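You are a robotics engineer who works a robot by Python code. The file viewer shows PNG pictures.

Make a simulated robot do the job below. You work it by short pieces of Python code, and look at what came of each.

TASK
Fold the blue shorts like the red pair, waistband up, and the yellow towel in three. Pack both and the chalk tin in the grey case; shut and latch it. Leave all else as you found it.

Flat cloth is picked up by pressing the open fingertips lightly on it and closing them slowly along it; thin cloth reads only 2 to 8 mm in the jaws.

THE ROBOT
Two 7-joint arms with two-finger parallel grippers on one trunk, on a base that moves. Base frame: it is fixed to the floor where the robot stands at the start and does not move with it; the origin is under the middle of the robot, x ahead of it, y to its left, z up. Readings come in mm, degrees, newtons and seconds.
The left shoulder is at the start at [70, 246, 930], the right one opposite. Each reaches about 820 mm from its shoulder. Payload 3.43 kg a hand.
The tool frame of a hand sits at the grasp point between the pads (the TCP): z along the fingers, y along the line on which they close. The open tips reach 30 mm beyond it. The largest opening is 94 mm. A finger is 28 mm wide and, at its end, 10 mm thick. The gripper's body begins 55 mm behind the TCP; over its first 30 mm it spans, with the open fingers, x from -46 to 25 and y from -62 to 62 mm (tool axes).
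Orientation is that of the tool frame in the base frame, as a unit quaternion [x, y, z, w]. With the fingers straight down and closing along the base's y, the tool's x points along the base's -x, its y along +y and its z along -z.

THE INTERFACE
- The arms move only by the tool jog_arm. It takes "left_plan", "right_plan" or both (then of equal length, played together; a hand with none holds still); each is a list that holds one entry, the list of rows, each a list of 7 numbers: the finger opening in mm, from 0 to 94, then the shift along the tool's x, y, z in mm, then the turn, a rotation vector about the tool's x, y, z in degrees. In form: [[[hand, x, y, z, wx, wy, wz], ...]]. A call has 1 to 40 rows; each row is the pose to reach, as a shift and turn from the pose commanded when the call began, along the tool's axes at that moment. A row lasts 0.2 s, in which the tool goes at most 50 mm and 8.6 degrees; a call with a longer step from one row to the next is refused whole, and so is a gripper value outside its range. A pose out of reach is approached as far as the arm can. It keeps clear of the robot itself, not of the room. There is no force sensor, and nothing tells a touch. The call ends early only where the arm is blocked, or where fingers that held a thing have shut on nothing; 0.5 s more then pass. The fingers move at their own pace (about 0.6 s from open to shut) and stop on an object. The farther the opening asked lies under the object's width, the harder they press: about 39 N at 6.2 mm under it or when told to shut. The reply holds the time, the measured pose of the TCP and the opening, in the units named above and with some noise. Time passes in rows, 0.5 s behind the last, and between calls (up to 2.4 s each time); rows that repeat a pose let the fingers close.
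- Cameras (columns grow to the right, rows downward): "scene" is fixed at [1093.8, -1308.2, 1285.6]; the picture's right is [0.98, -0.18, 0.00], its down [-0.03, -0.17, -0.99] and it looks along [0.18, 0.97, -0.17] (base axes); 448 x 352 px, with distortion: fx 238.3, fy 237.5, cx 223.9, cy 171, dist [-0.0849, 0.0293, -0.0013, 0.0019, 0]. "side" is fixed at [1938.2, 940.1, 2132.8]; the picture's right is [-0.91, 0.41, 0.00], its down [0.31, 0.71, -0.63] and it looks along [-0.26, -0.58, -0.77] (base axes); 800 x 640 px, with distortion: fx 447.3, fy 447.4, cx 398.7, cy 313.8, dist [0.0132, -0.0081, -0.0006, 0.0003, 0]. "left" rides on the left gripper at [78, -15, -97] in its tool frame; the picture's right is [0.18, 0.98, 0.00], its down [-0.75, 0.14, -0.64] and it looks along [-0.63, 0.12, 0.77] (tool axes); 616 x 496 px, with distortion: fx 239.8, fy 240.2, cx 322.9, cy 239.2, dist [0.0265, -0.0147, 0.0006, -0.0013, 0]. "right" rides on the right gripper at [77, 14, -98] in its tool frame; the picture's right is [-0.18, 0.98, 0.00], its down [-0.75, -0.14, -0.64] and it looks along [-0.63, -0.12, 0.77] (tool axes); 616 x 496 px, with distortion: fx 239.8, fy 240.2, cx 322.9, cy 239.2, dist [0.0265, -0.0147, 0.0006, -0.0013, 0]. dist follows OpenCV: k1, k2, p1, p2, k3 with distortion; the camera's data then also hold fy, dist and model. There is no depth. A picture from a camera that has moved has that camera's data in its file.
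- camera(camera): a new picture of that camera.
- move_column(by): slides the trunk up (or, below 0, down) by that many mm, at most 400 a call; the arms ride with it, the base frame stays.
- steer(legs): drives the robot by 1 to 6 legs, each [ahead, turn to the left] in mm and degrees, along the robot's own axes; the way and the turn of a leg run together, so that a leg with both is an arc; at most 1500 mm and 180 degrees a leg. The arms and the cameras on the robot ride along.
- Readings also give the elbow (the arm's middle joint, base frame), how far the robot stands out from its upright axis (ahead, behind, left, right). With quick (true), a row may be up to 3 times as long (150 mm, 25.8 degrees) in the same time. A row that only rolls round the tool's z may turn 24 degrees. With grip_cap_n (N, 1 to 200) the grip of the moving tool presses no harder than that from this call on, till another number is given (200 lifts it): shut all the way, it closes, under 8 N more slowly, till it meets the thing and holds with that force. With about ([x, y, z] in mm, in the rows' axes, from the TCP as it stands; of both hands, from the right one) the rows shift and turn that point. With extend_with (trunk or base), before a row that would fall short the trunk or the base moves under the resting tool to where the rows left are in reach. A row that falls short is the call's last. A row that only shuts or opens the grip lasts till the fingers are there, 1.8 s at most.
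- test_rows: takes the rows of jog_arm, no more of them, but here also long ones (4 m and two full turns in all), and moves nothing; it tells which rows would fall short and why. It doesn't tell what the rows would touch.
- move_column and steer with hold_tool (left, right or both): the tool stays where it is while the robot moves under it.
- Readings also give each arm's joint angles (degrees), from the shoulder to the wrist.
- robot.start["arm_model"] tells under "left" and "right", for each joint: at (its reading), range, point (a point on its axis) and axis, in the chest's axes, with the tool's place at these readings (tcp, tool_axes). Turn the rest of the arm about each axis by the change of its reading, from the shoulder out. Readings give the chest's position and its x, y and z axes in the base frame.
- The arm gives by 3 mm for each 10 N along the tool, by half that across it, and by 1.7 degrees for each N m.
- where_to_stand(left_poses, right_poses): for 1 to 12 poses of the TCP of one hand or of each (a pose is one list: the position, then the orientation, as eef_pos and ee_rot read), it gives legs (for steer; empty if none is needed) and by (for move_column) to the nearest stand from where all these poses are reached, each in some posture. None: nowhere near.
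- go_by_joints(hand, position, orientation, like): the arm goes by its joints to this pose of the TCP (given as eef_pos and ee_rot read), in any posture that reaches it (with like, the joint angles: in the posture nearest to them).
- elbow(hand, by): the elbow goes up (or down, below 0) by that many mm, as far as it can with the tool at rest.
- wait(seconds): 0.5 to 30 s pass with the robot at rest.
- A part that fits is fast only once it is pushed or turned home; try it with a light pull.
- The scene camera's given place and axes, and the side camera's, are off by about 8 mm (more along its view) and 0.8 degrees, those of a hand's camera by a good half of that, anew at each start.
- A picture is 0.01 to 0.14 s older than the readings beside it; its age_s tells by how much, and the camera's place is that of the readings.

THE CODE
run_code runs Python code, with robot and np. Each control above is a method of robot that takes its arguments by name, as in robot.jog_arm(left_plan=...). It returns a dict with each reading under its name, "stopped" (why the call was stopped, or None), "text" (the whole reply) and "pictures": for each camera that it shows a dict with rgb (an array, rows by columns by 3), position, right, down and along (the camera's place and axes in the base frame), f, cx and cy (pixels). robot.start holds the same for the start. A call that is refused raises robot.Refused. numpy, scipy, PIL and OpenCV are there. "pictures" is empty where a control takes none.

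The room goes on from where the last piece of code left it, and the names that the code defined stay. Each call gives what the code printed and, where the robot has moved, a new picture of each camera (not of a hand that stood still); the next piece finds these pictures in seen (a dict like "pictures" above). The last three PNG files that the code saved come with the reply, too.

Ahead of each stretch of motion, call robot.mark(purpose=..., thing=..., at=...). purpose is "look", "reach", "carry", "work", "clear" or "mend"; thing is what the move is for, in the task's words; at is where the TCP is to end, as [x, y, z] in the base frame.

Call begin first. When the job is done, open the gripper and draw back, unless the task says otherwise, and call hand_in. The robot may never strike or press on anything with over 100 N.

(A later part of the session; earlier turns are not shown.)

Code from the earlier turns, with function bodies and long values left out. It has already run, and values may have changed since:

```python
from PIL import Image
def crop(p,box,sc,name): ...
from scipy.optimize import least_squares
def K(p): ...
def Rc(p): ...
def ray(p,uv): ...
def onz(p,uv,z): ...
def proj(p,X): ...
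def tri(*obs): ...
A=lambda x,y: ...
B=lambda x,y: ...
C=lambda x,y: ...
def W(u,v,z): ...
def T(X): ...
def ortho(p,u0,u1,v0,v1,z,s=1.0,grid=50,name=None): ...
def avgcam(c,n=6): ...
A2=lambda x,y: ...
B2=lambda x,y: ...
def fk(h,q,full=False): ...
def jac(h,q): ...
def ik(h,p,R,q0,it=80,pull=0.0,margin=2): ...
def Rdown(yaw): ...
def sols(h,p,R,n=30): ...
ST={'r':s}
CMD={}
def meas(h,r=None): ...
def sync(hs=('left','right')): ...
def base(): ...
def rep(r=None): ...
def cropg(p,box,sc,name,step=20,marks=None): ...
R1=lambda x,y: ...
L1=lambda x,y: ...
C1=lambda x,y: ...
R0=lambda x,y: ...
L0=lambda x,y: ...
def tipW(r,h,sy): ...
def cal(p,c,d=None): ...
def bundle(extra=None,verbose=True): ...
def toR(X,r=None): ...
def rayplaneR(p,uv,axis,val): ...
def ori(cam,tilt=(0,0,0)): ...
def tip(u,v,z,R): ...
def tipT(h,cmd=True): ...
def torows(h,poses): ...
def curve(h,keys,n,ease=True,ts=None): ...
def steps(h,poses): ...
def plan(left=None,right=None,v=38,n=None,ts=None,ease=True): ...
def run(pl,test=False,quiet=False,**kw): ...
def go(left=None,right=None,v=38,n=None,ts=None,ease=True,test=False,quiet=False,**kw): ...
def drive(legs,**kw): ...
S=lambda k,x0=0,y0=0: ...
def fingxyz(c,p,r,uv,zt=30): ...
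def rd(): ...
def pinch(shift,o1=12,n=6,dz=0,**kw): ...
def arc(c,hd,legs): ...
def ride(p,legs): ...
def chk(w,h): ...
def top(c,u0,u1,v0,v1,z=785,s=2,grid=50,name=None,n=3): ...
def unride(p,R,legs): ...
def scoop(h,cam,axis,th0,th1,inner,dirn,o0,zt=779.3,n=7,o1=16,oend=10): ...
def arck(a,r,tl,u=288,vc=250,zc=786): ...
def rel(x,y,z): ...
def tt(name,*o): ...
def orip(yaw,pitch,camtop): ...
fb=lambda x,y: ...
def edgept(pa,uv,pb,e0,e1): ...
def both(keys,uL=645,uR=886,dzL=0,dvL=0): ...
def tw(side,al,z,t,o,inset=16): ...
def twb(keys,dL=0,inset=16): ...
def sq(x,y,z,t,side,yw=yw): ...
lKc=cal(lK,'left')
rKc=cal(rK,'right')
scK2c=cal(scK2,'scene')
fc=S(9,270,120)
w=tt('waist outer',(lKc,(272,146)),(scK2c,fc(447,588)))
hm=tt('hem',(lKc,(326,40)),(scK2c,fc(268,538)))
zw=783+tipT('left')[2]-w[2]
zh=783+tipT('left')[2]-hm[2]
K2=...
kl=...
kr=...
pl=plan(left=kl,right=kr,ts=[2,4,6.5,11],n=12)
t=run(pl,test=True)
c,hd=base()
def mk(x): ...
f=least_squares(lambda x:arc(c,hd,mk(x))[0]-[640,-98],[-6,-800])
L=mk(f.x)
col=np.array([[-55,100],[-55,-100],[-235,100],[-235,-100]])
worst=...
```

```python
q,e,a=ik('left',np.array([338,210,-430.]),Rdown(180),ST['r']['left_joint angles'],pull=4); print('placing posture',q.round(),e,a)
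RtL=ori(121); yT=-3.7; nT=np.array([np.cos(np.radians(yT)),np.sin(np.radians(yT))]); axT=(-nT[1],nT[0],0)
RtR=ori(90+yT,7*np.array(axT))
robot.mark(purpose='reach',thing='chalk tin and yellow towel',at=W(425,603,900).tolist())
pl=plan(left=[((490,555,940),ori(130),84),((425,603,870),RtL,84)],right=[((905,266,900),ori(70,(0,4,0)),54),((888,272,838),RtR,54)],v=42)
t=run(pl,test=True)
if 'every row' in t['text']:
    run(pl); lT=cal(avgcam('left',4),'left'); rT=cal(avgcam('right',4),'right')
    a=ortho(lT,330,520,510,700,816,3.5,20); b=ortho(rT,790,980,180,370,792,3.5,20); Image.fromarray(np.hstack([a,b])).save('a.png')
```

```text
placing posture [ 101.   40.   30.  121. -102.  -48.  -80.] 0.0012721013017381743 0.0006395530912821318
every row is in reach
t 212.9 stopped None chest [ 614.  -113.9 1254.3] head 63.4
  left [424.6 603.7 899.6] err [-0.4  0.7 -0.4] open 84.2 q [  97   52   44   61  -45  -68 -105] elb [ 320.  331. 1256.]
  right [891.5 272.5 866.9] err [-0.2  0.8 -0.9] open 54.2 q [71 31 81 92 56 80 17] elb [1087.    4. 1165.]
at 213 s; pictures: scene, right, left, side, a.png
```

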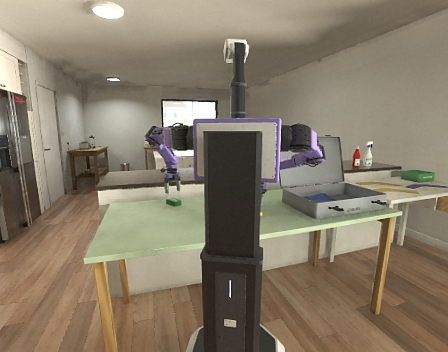

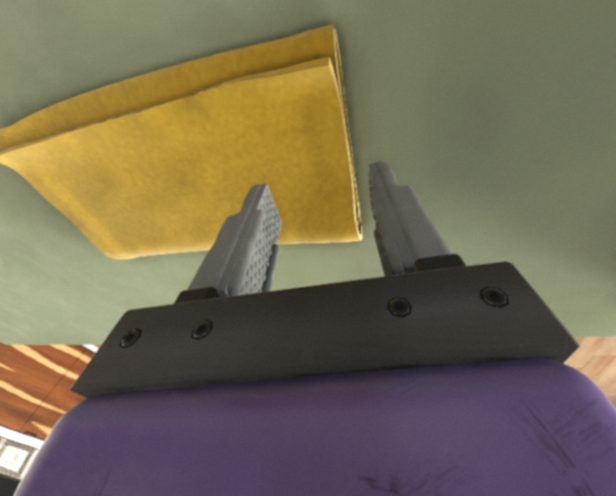

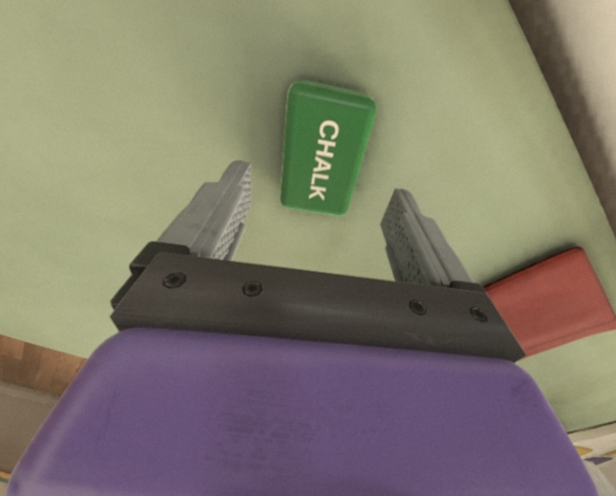

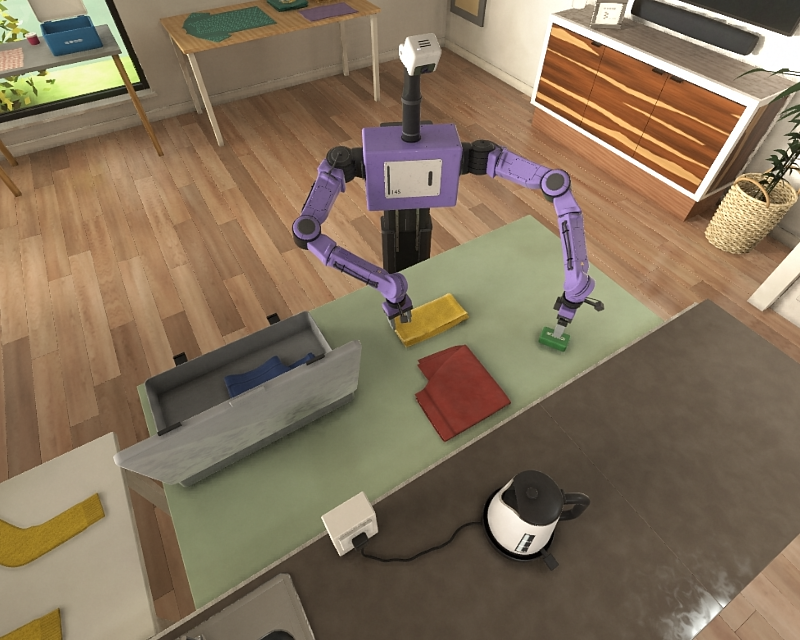

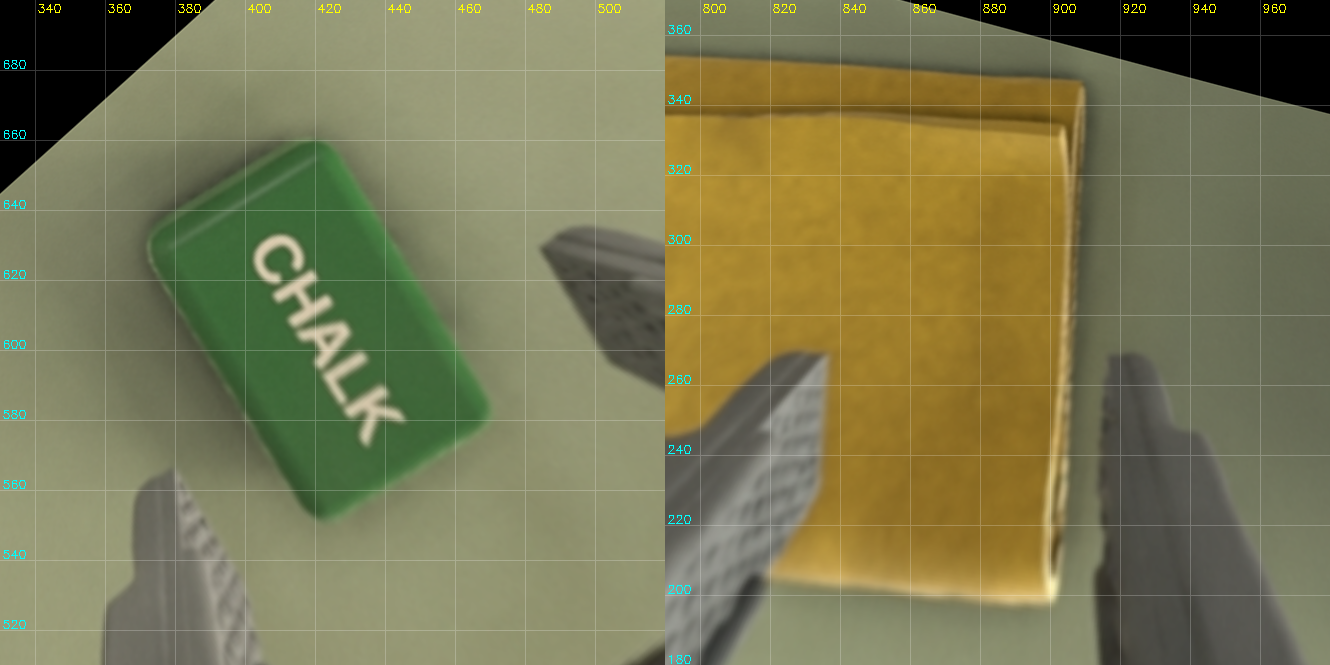

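```python
robot.mark(purpose='reach',thing='chalk tin and yellow towel',at=W(423,604,822).tolist())
RtL=ori(121.5)
pl=plan(left=[((423,604,815),RtL,82),((423,604,792),RtL,80)],right=[((886,273,803),RtR,54),((886,273,783),RtR,54)],ts=[1,2],n=6)
t=run(pl,test=True)
if 'every row' in t['text']:
    run(pl); print(tipT('right',False))
    robot.mark(purpose='reach',thing='chalk tin',at=W(423,604,822).tolist())
    p,R=CMD['left']; run({'left':[(p,R,0.)]*3},grip_cap_n=18)
```

```text
every row is in reach
t 214.4 stopped None chest [ 613.6 -114.5 1254.2] head 63.4
  left [422.5 604.8 822. ] err [-0.5  0.8  0. ] open 81.1 q [  81   45   50   46  -42  -62 -112] elb [ 353.  336. 1201.]
  right [888.8 273.2 815. ] err [-0.8  0.4  2.2] open 54.2 q [65 28 81 84 54 76 16] elb [1072.    7. 1136.]
[885.2 273.4 785.2]
t 216.2 stopped None chest [ 613.8 -114.4 1254.1] head 63.4
  left [422.4 604.8 821.6] err [-0.6  0.8 -0.4] open 64.7 q [  81   45   50   46  -42  -62 -112] elb [ 353.  336. 1200.]
  right [888.9 273.2 814.8] err [-0.7  0.4  2. ] open 54.2 q [65 28 81 84 54 76 16] elb [1071.    6. 1136.]
at 216 s; pictures: scene, right, left, side
```

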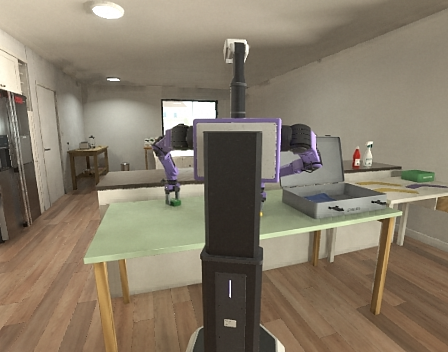

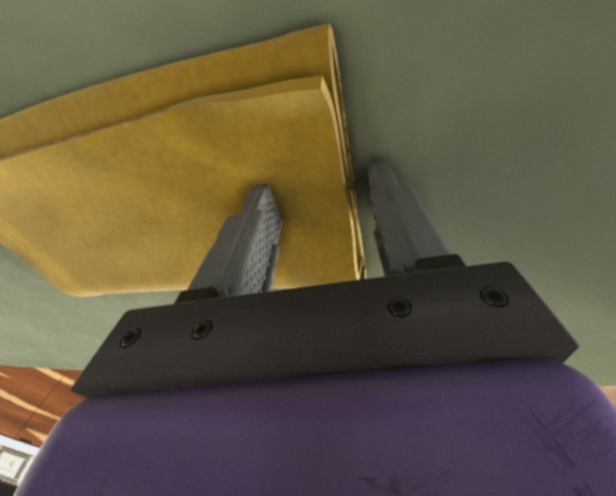

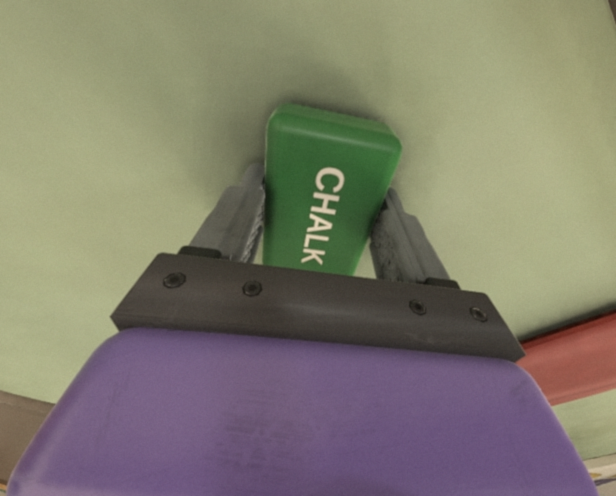

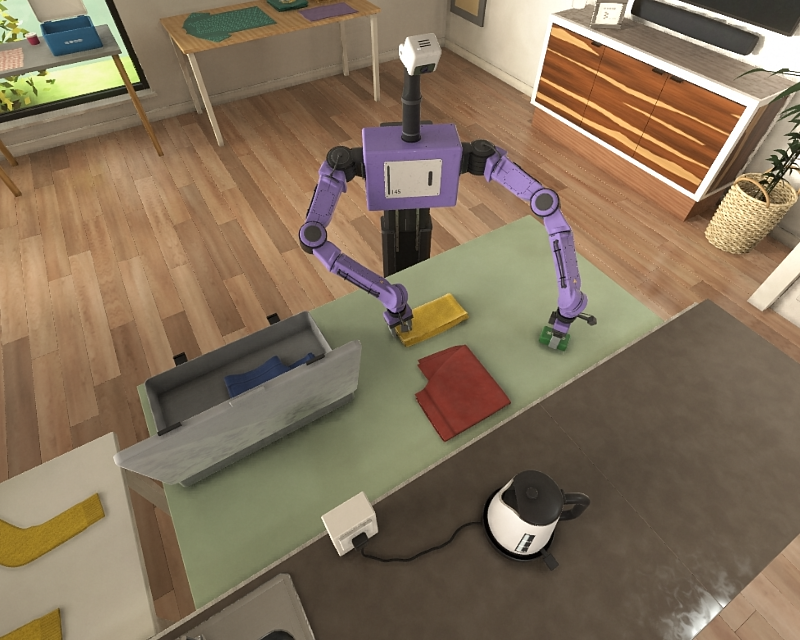

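```python
robot.mark(purpose='work',thing='yellow towel',at=W(874,274,812).tolist())
run({'right':scoop('right',90+yT,axT,7,19,np.array([886,273])-nT*26.8,nT,54,zt=780.0,n=7,o1=18,oend=12)})
cropg(avgcam('right',3),(120,0,480,300),3,'a.png',0);
```

```text
t 218.4 stopped None chest [ 613.7 -114.6 1254.1] head 63.3
  left [422.4 604.6 821.6] err [-0.6  0.6 -0.4] open 64.7 q [  81   45   50   46  -42  -62 -112] elb [ 353.  336. 1200.]
  right [875.5 274.3 814.2] err [0.8 0.5 3.9] open 10.5 q [60 30 87 82 64 71  8] elb [1074.   -8. 1121.]
at 218 s; pictures: scene, right, side, a.png
```

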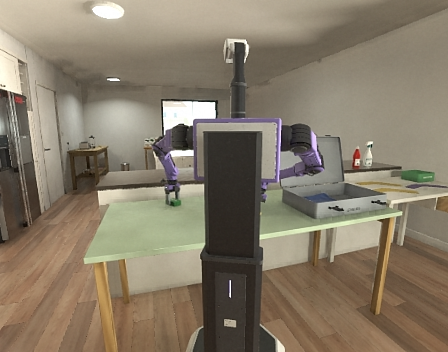

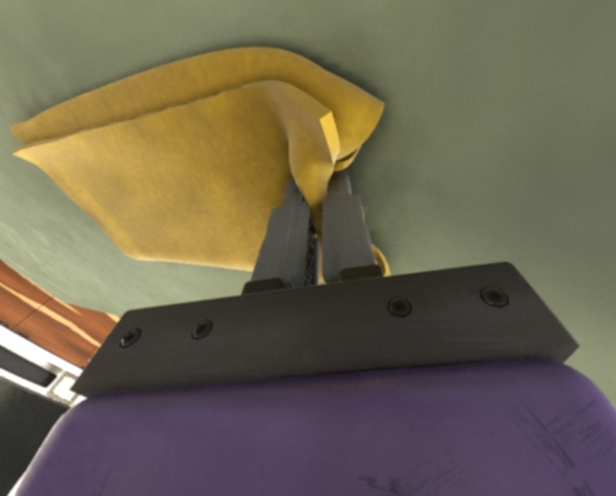

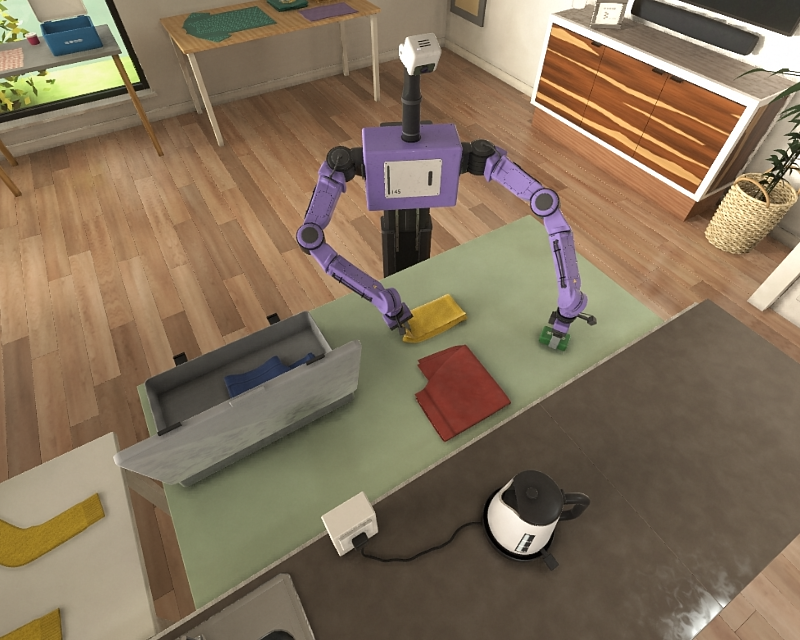

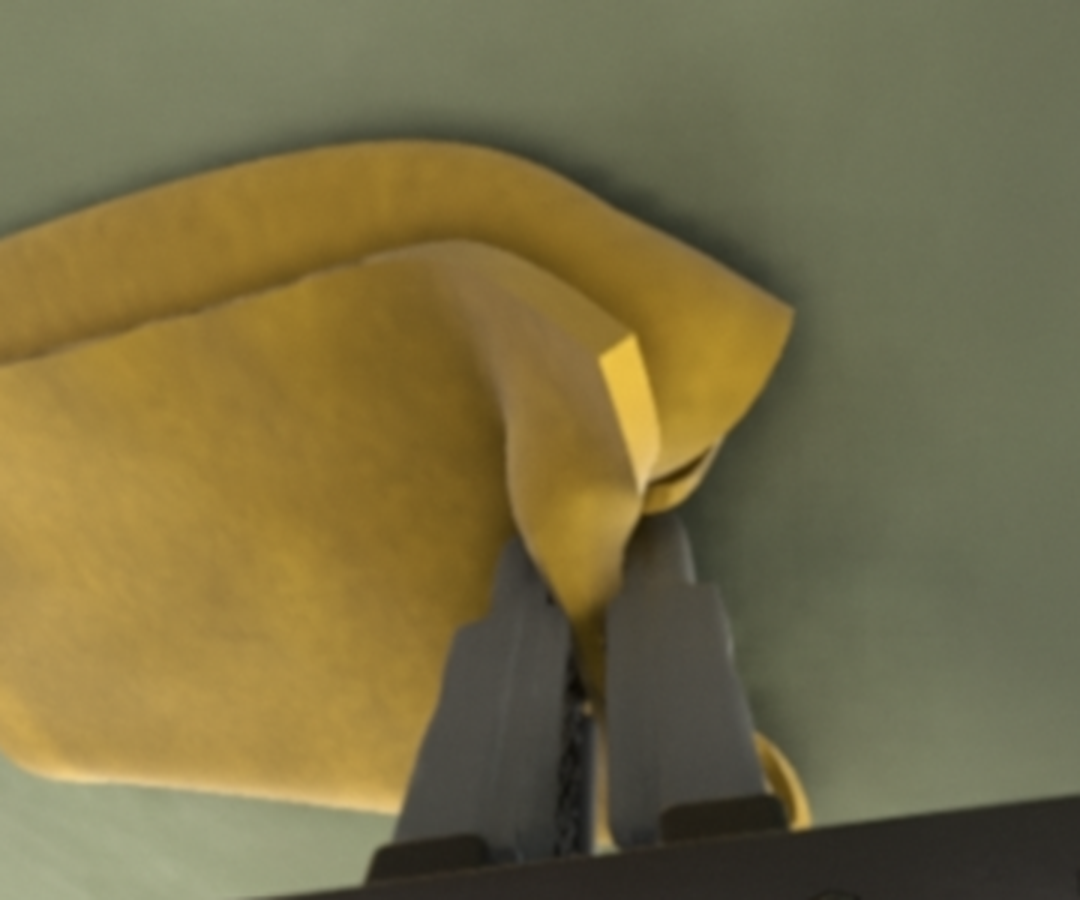

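```python
robot.mark(purpose='carry',thing='yellow towel and chalk tin',at=W(860,274,900).tolist())
pl=plan(left=[((424,600,830),RtL,0),((432,575,880),ori(118),0)],right=[((864,274,815),ori(90+yT,16*np.array(axT)),0),((858,274,870),ori(90+yT,10*np.array(axT)),0)],ts=[1,2],n=6)
run(pl)
cropg(avgcam('right',2),(100,0,480,300),3,'a.png',0); cropg(avgcam('side',3),(360,265,490,365),8,'b.png',0);
```

```text
t 220.2 stopped None chest [ 614.  -113.2 1254. ] head 63.4
  left [431.8 576.6 909.2] err [-0.2  1.6 -0.8] open 64.7 q [ 103   57   41   72  -51  -67 -100] elb [ 298.  321. 1272.]
  right [862.6 274.8 899.4] err [-0.6  1.1 -0.1] open 10.1 q [73 30 84 95 58 83 19] elb [1086.    9. 1173.]
at 220 s; pictures: scene, right, left, side, a.png, b.png
```

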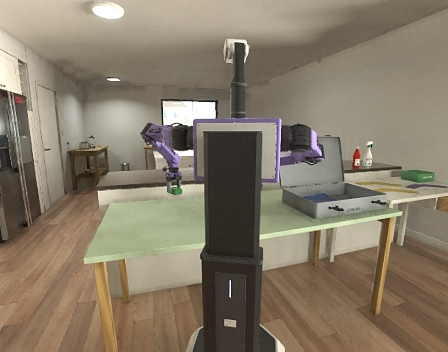

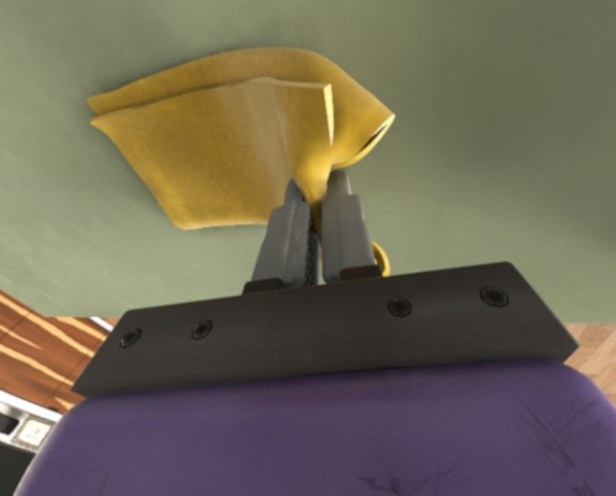

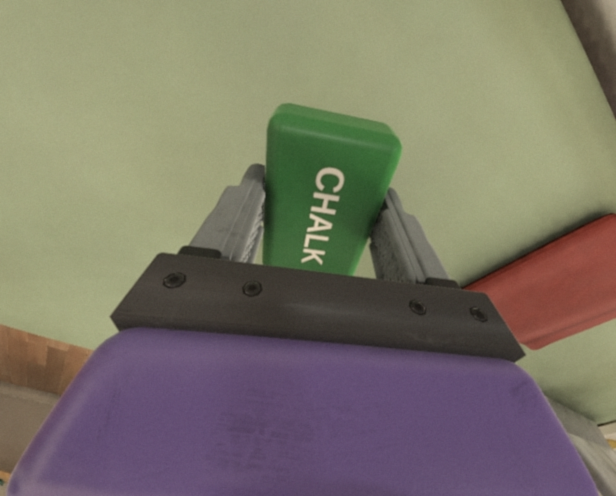

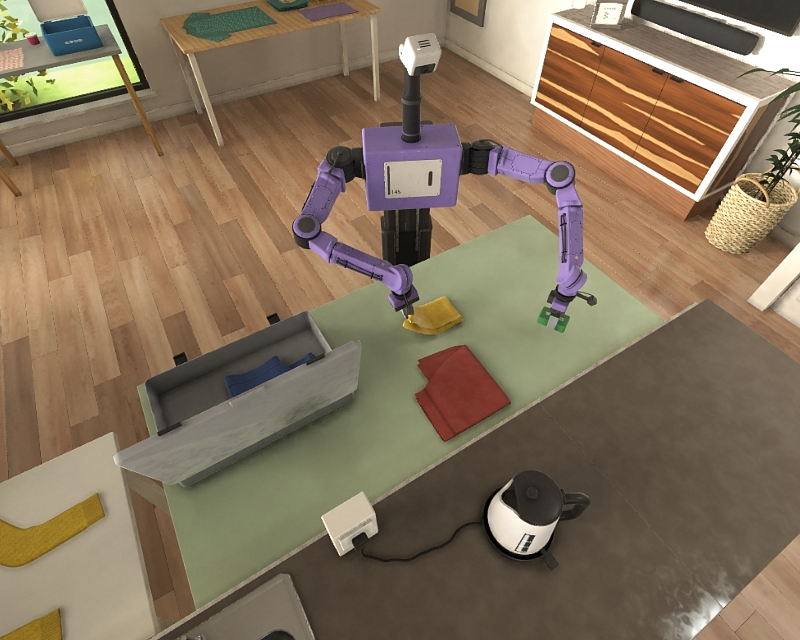

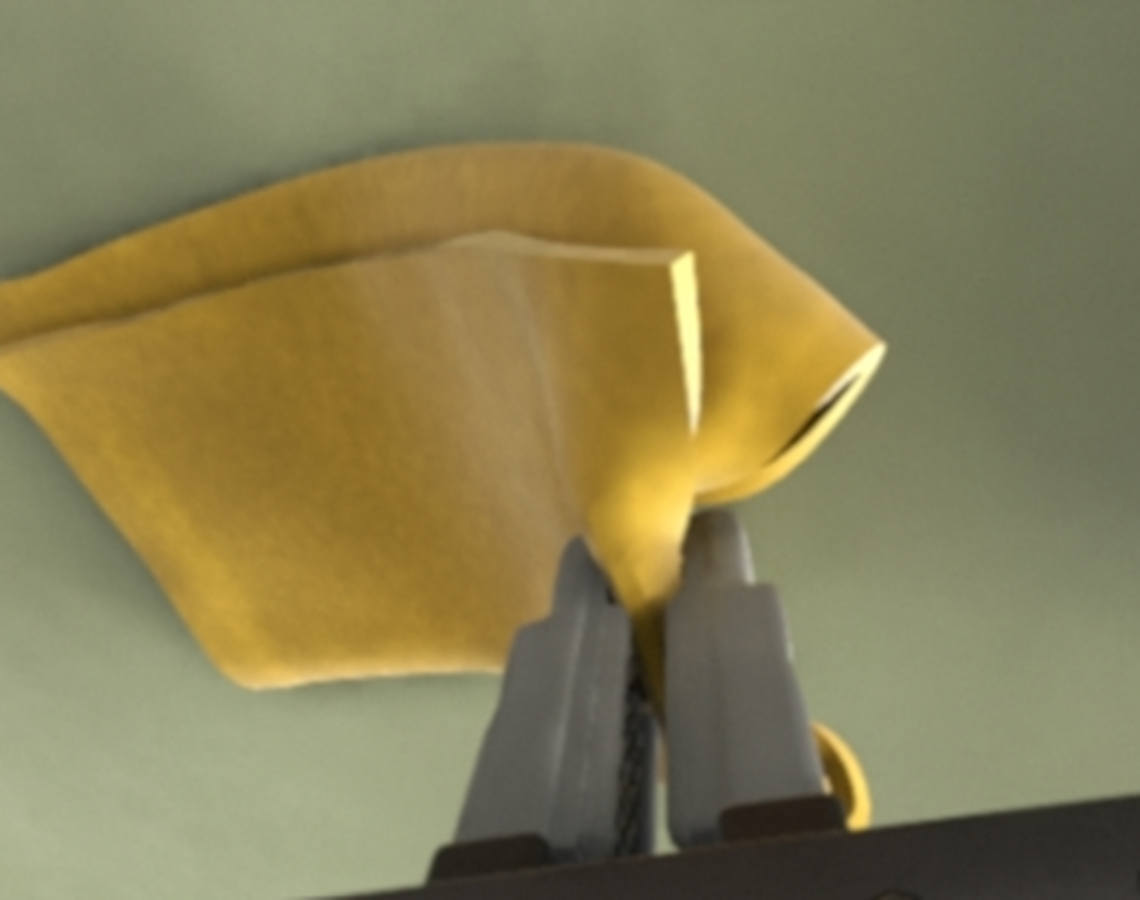

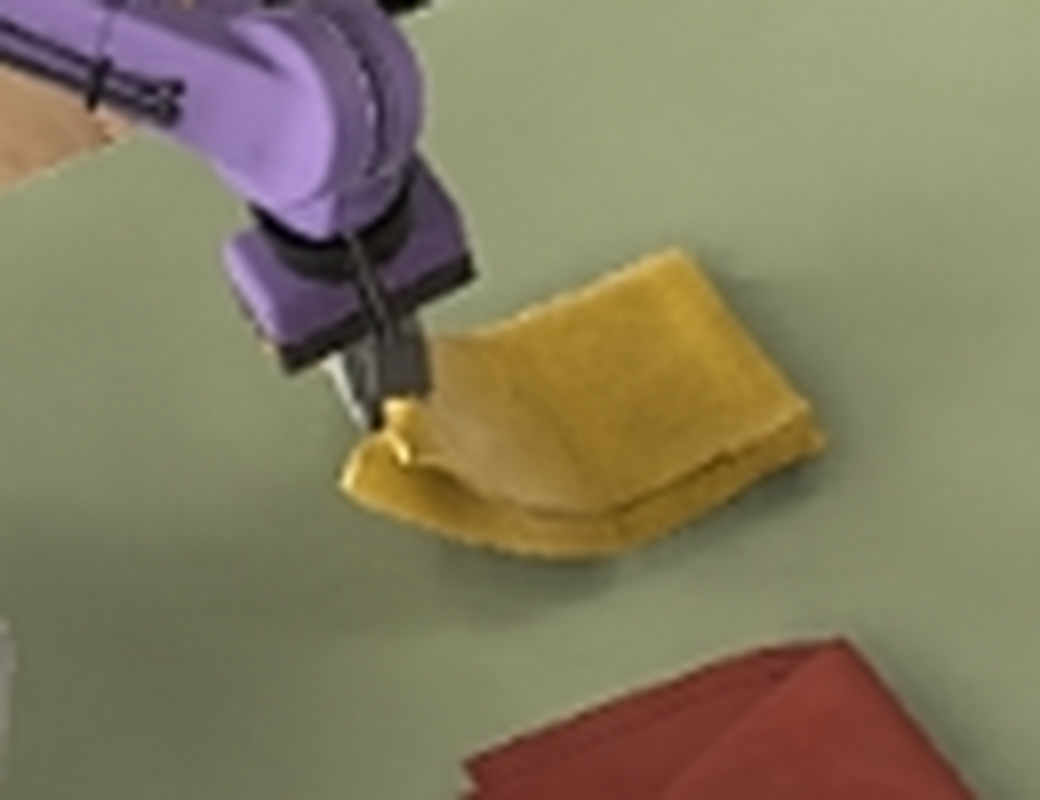

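```python
c,hd=base()
robot.mark(purpose='carry',thing='yellow towel and chalk tin',at=W(*rel(440,-180,1200)).tolist())
kl=[((440,530,930),ori(108),0),((432,470,965),ori(88),0),(rel(420,205,985),ori(hd+4),0)]
kr=[((845,272,960),ori(90+yT,4*np.array(axT)),0),((860,262,1075),ori(96),0),(rel(440,-180,1170),ori(hd+90),0)]
pl=plan(left=kl,right=kr,ts=[3,6.5,16],n=17); print(steps('left',pl['left']),steps('right',pl['right']))
t=run(pl,test=True)
if 'every row' in t['text']:
    run(pl); cropg(avgcam('side',2),(300,190,480,350),6,'a.png',0)
```

```text
(np.float64(34.966541389360806), np.float64(6.305418719211833)) (np.float64(41.324990603332004), np.float64(6.661363888837343))
every row is in reach
t 224.2 stopped None chest [ 614.  -113.5 1254.6] head 63.4
  left [ 619.3  355.3 1014.4] err [ 0.1  1.2 -0.6] open 64.7 q [120  52  49 122 -60 -79 -92] elb [ 312.  316. 1334.]
  right [ 971.4  200.9 1199.9] err [-0.9  1.5 -0.1] open 9.8 q [119  51  80 112  72 117 -69] elb [1132.  -91. 1349.]
at 225 s; pictures: scene, right, left, side, a.png
```

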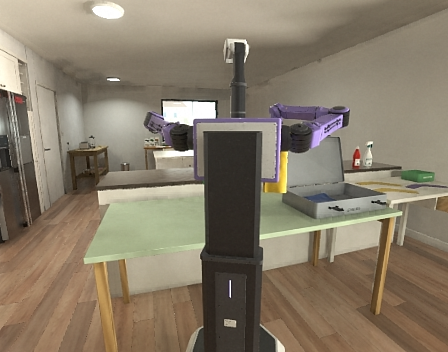

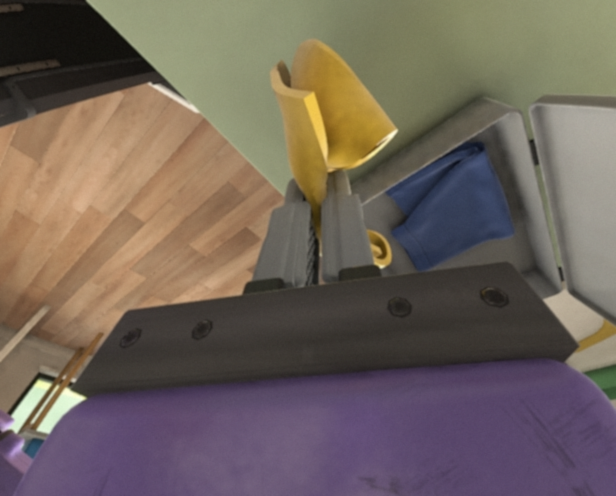

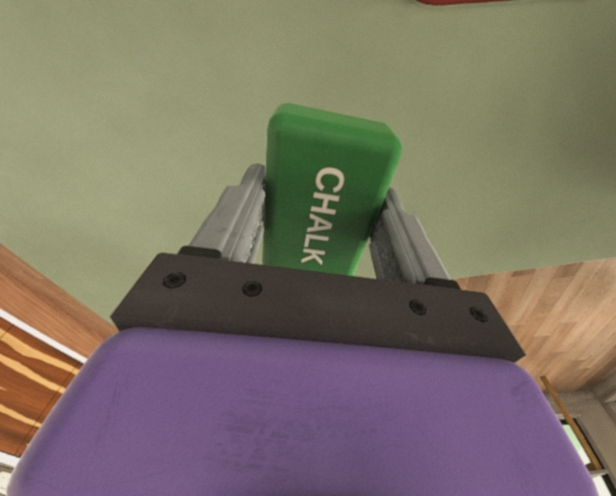

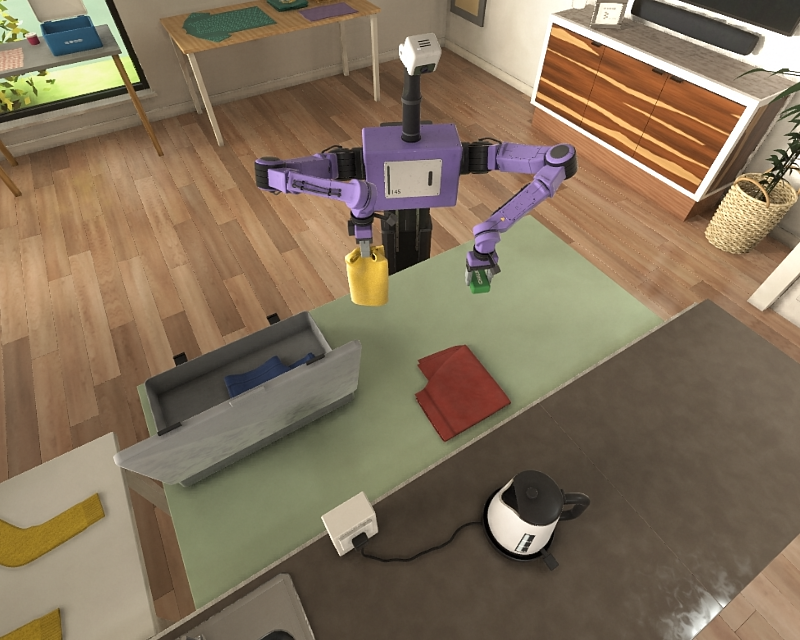

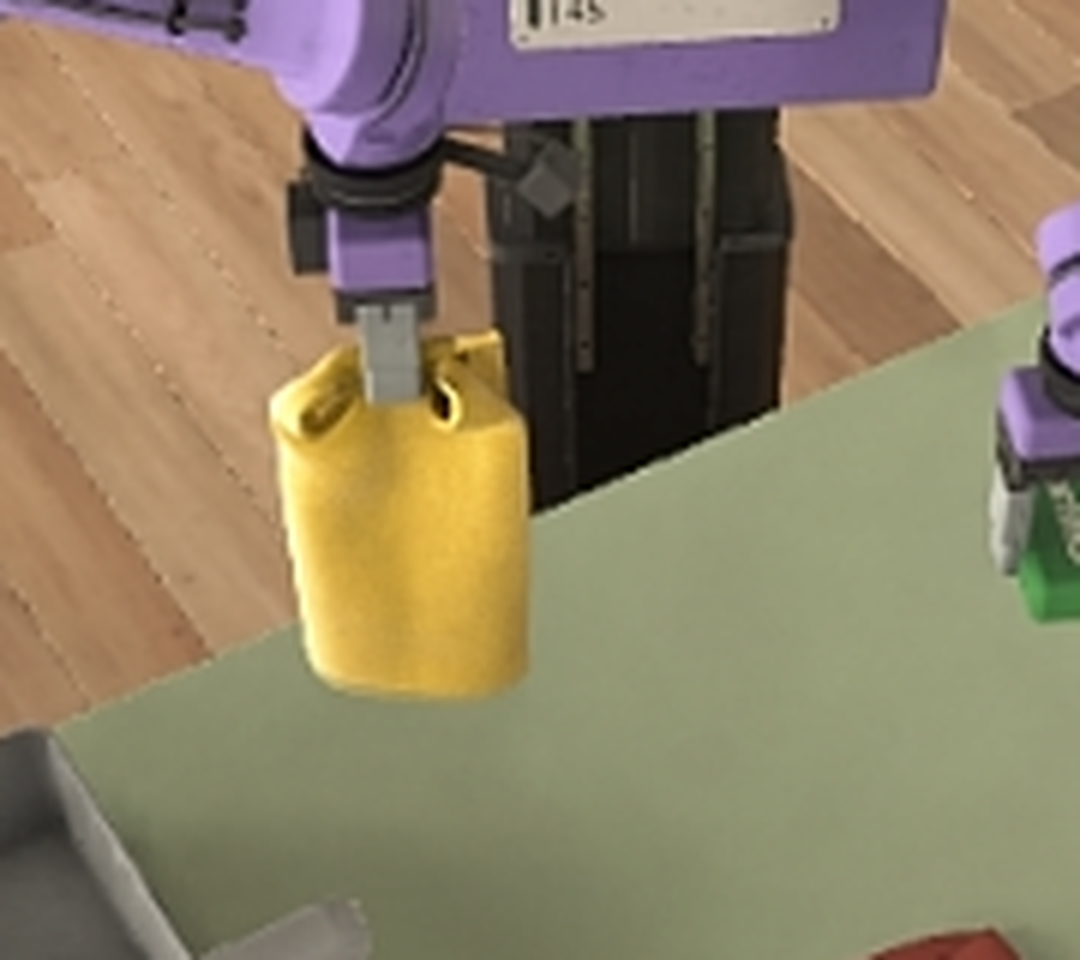

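```python
c,hd=base()
def mk(x): return [[-140,x[0]-hd],[x[1],0],[150,90-x[0]]]
f=least_squares(lambda x:arc(c,hd,mk(x))[0]-[1465,-212],[-6,800]); L=mk(f.x); print(np.round(L,1))
worst=-1e3; leg=1e3
for i in range(3):
    for g in np.linspace(0,1,25):
        p,a=arc(c,hd,L[:i]+[[L[i][0]*g,L[i][1]*g]]); leg=min(leg,np.linalg.norm(p-[1745,46])); a=np.radians(a); worst=max(worst,(p[1]+col[:,0]*np.sin(a)+col[:,1]*np.cos(a)).max())
print('column nearest v',worst,'leg',leg)
robot.mark(purpose='carry',thing='yellow towel and chalk tin',at=W(1640,228,1200).tolist())
if worst<-40:
    drive([[float(a),float(b)] for a,b in L])
    lK4=cal(avgcam('left',3),'left'); rK4=cal(avgcam('right',3),'right'); sd4=cal(avgcam('side',3),'side'); sc4=cal(avgcam('scene',4),'scene')
    cropg(sc4,(280,120,420,235),8,'a.png',0); cropg(sd4,(110,270,330,470),5,'b.png',0)
```

```text
[[-140.   -71.5]
 [ 876.1    0. ]
 [ 150.    98.2]]
column nearest v -41.85514043674668 leg 380.74138204298214
t 237.4 stopped None chest [1451.7 -196.1 1254.7] head 88.1
  left [1259.6  231.9 1014.6] err [0. 0. 0.] open 64.7 q [120  52  48 122 -61 -79 -92] elb [ 997.   67. 1334.]
  right [1644.4  239.4 1199.8] err [0. 0. 0.] open 9.8 q [119  51  80 112  72 117 -69] elb [1912.   42. 1349.]
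at 239 s; pictures: scene, right, left, side, a.png, b.png
```

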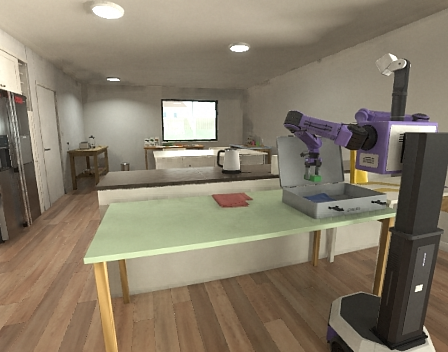

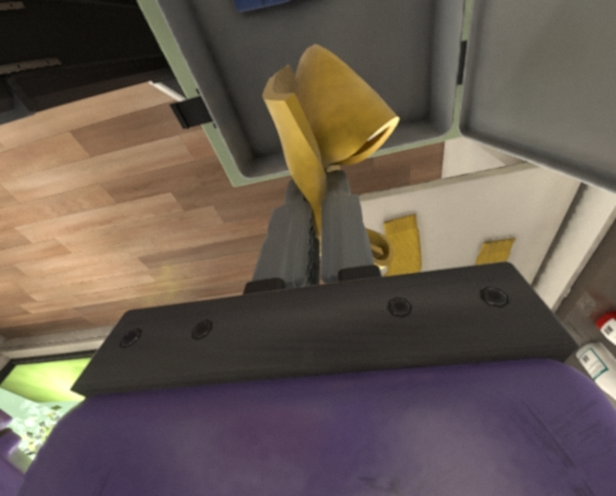

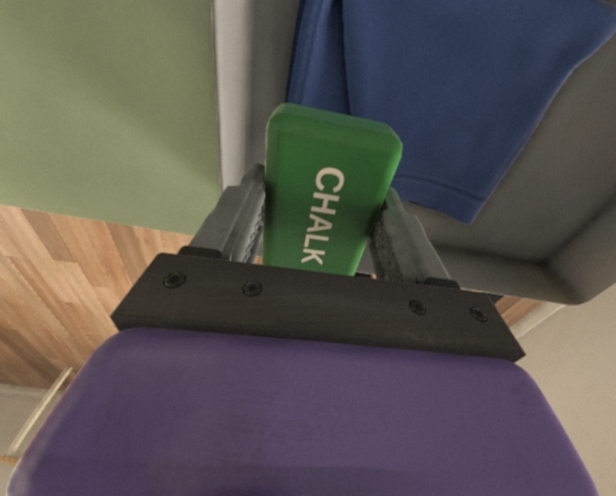

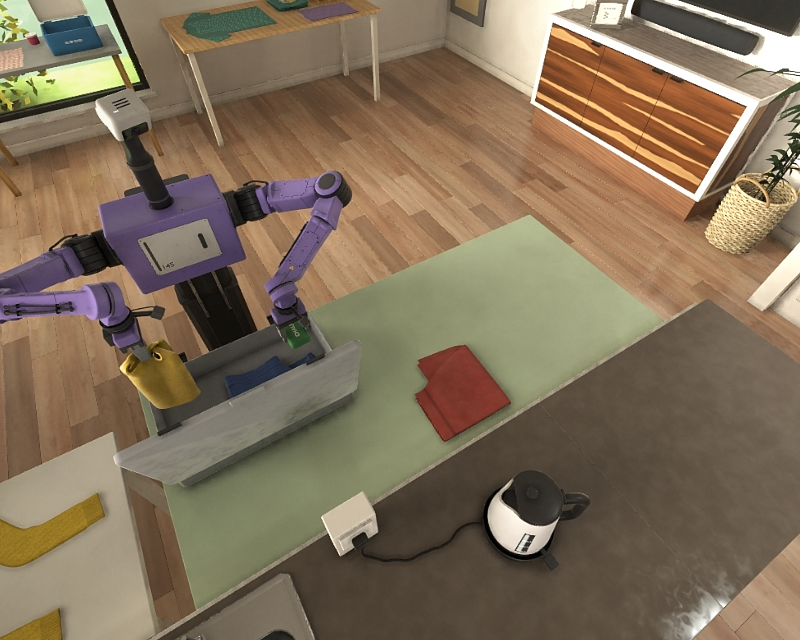

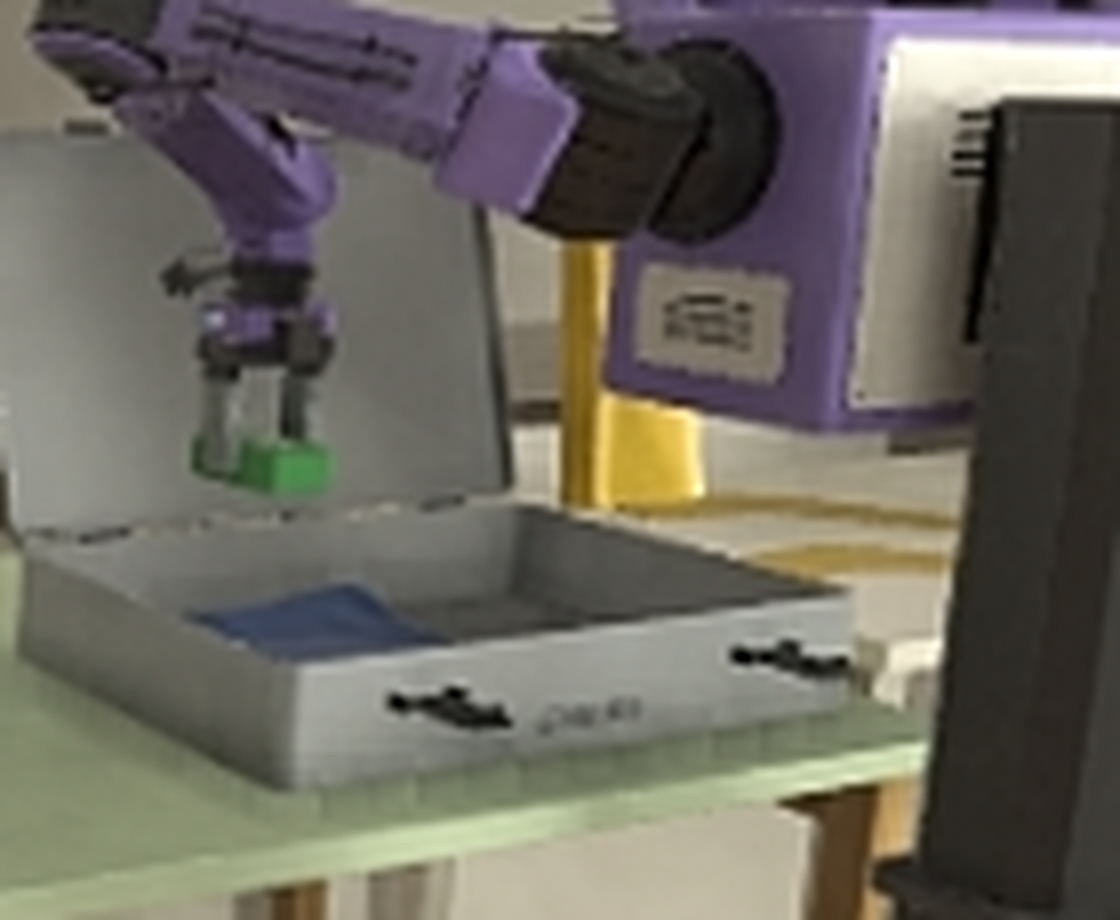

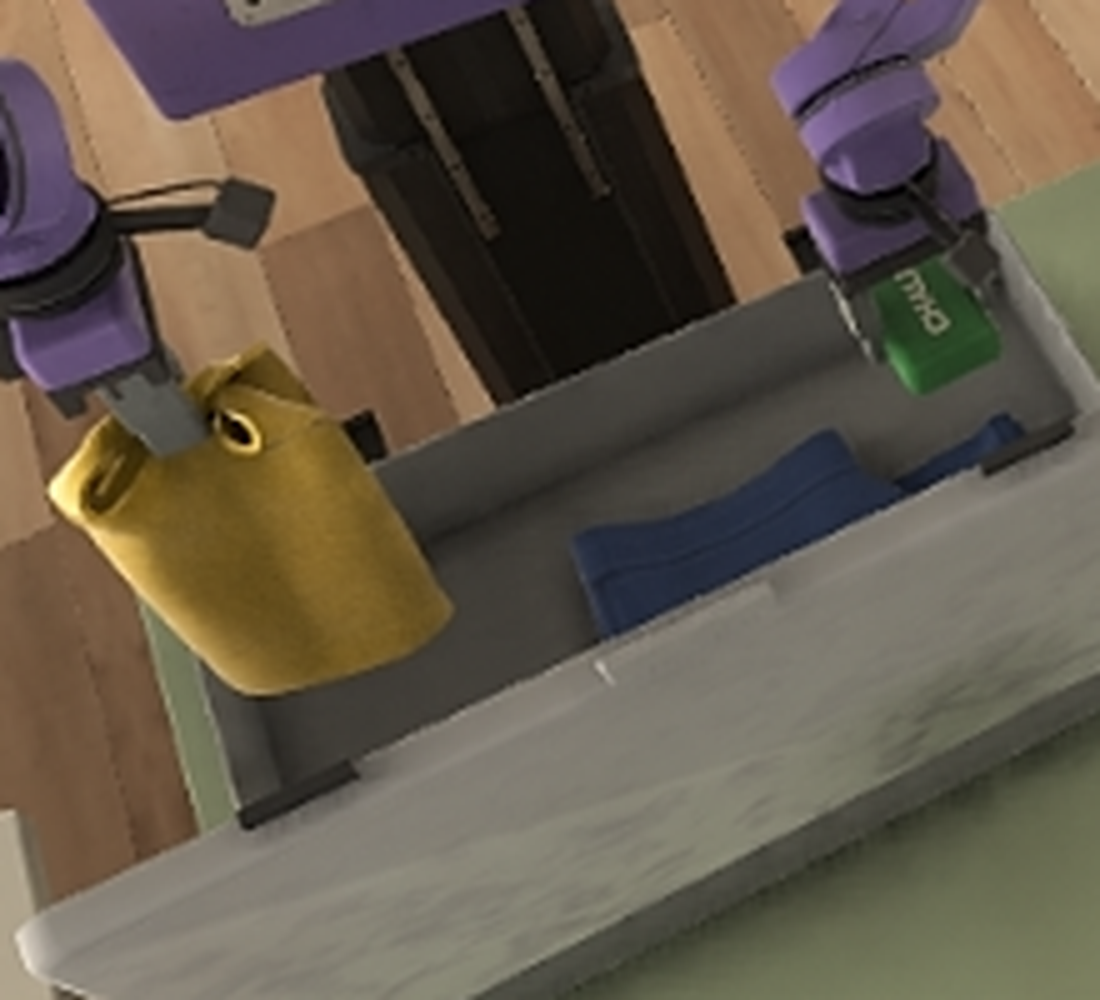

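```python
b=tt('towel bottom',(rK4,(316,45)),(sc4,S(8,280,120)(563,503)),(sd4,S(5,110,270)(455,610)))
Lh=tipT('right')[2]-b[2]; print('hang',Lh,tipT('right'))
Lh=float(np.clip(Lh,225,250)); uT=1637; v0=352-Lh+4
kr=[((uT+2,185,1100),ori(180,(-7,0,0)),0),((uT,v0+6,785+Lh+14),ori(180,(-13,0,0)),0)]
for th,tl in[(14,-17),(32,-24),(52,-22),(70,-11)]:
    kr.append(((uT,v0+(Lh-3)*np.sin(np.radians(th)),787+(Lh-3)*np.cos(np.radians(th))),ori(180,(tl,0,0)),0))
kr.append(((uT,352,803),ori(180,(0,0,0)),0))
for k in kr: print(np.round(k[0]))
Rt=ori(90)
kl=[((1255,195,975),Rt,0),((1249,152,955),Rt,0),((1247,136,935),Rt,0),((1246,131,912),Rt,0),((1246,130,885),Rt,0),((1246,130,860),Rt,0),((1246,130,840),Rt,0)]
robot.mark(purpose='carry',thing='yellow towel and chalk tin',at=W(uT,352,833).tolist())
pl=plan(left=kl,right=kr,ts=[3.5,7,9.5,12.5,15.5,18.5,21.5],n=22); print(steps('right',pl['right']))
t=run(pl,test=True)
if 'every row' in t['text']:
    run(pl); a=top('left',1140,1400,40,300,790,2.8,20); b=top('right',1500,1760,60,440,792,728/380,20); Image.fromarray(np.hstack([a[:727],b[:727]])).save('a.png'); cropg(avgcam('side',3),(110,270,330,470),5,'b.png',0)
```

```text
towel bottom [1586.4  245.1  929.8] [5.5, 3.3, 3.2]
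hang 239.9912941560234 [1644.5  239.3 1169.8]
[1639  185 1100]
[1637.  122. 1039.]
[1637.  173. 1017.]
[1637.  242.  988.]
[1637.  303.  933.]
[1637.  339.  868.]
[1637  352  803]
(np.float64(32.89892862155202), np.float64(4.042735042735049))
every row is in reach
t 243.6 stopped None chest [1450.8 -196.8 1255. ] head 88.1
  left [1245.7  129.6  870.1] err [-0.3 -0.4  0.1] open 64.7 q [101  55  38 130 -99 -63 -80] elb [ 988.   73. 1268.]
  right [1636.5  351.3  835.1] err [-0.5 -0.7  2.1] open 9.4 q [ 77  28  70  71  67  73 -67] elb [1820.  122. 1184.]
at 244 s; pictures: scene, right, left, side, a.png, b.png
```

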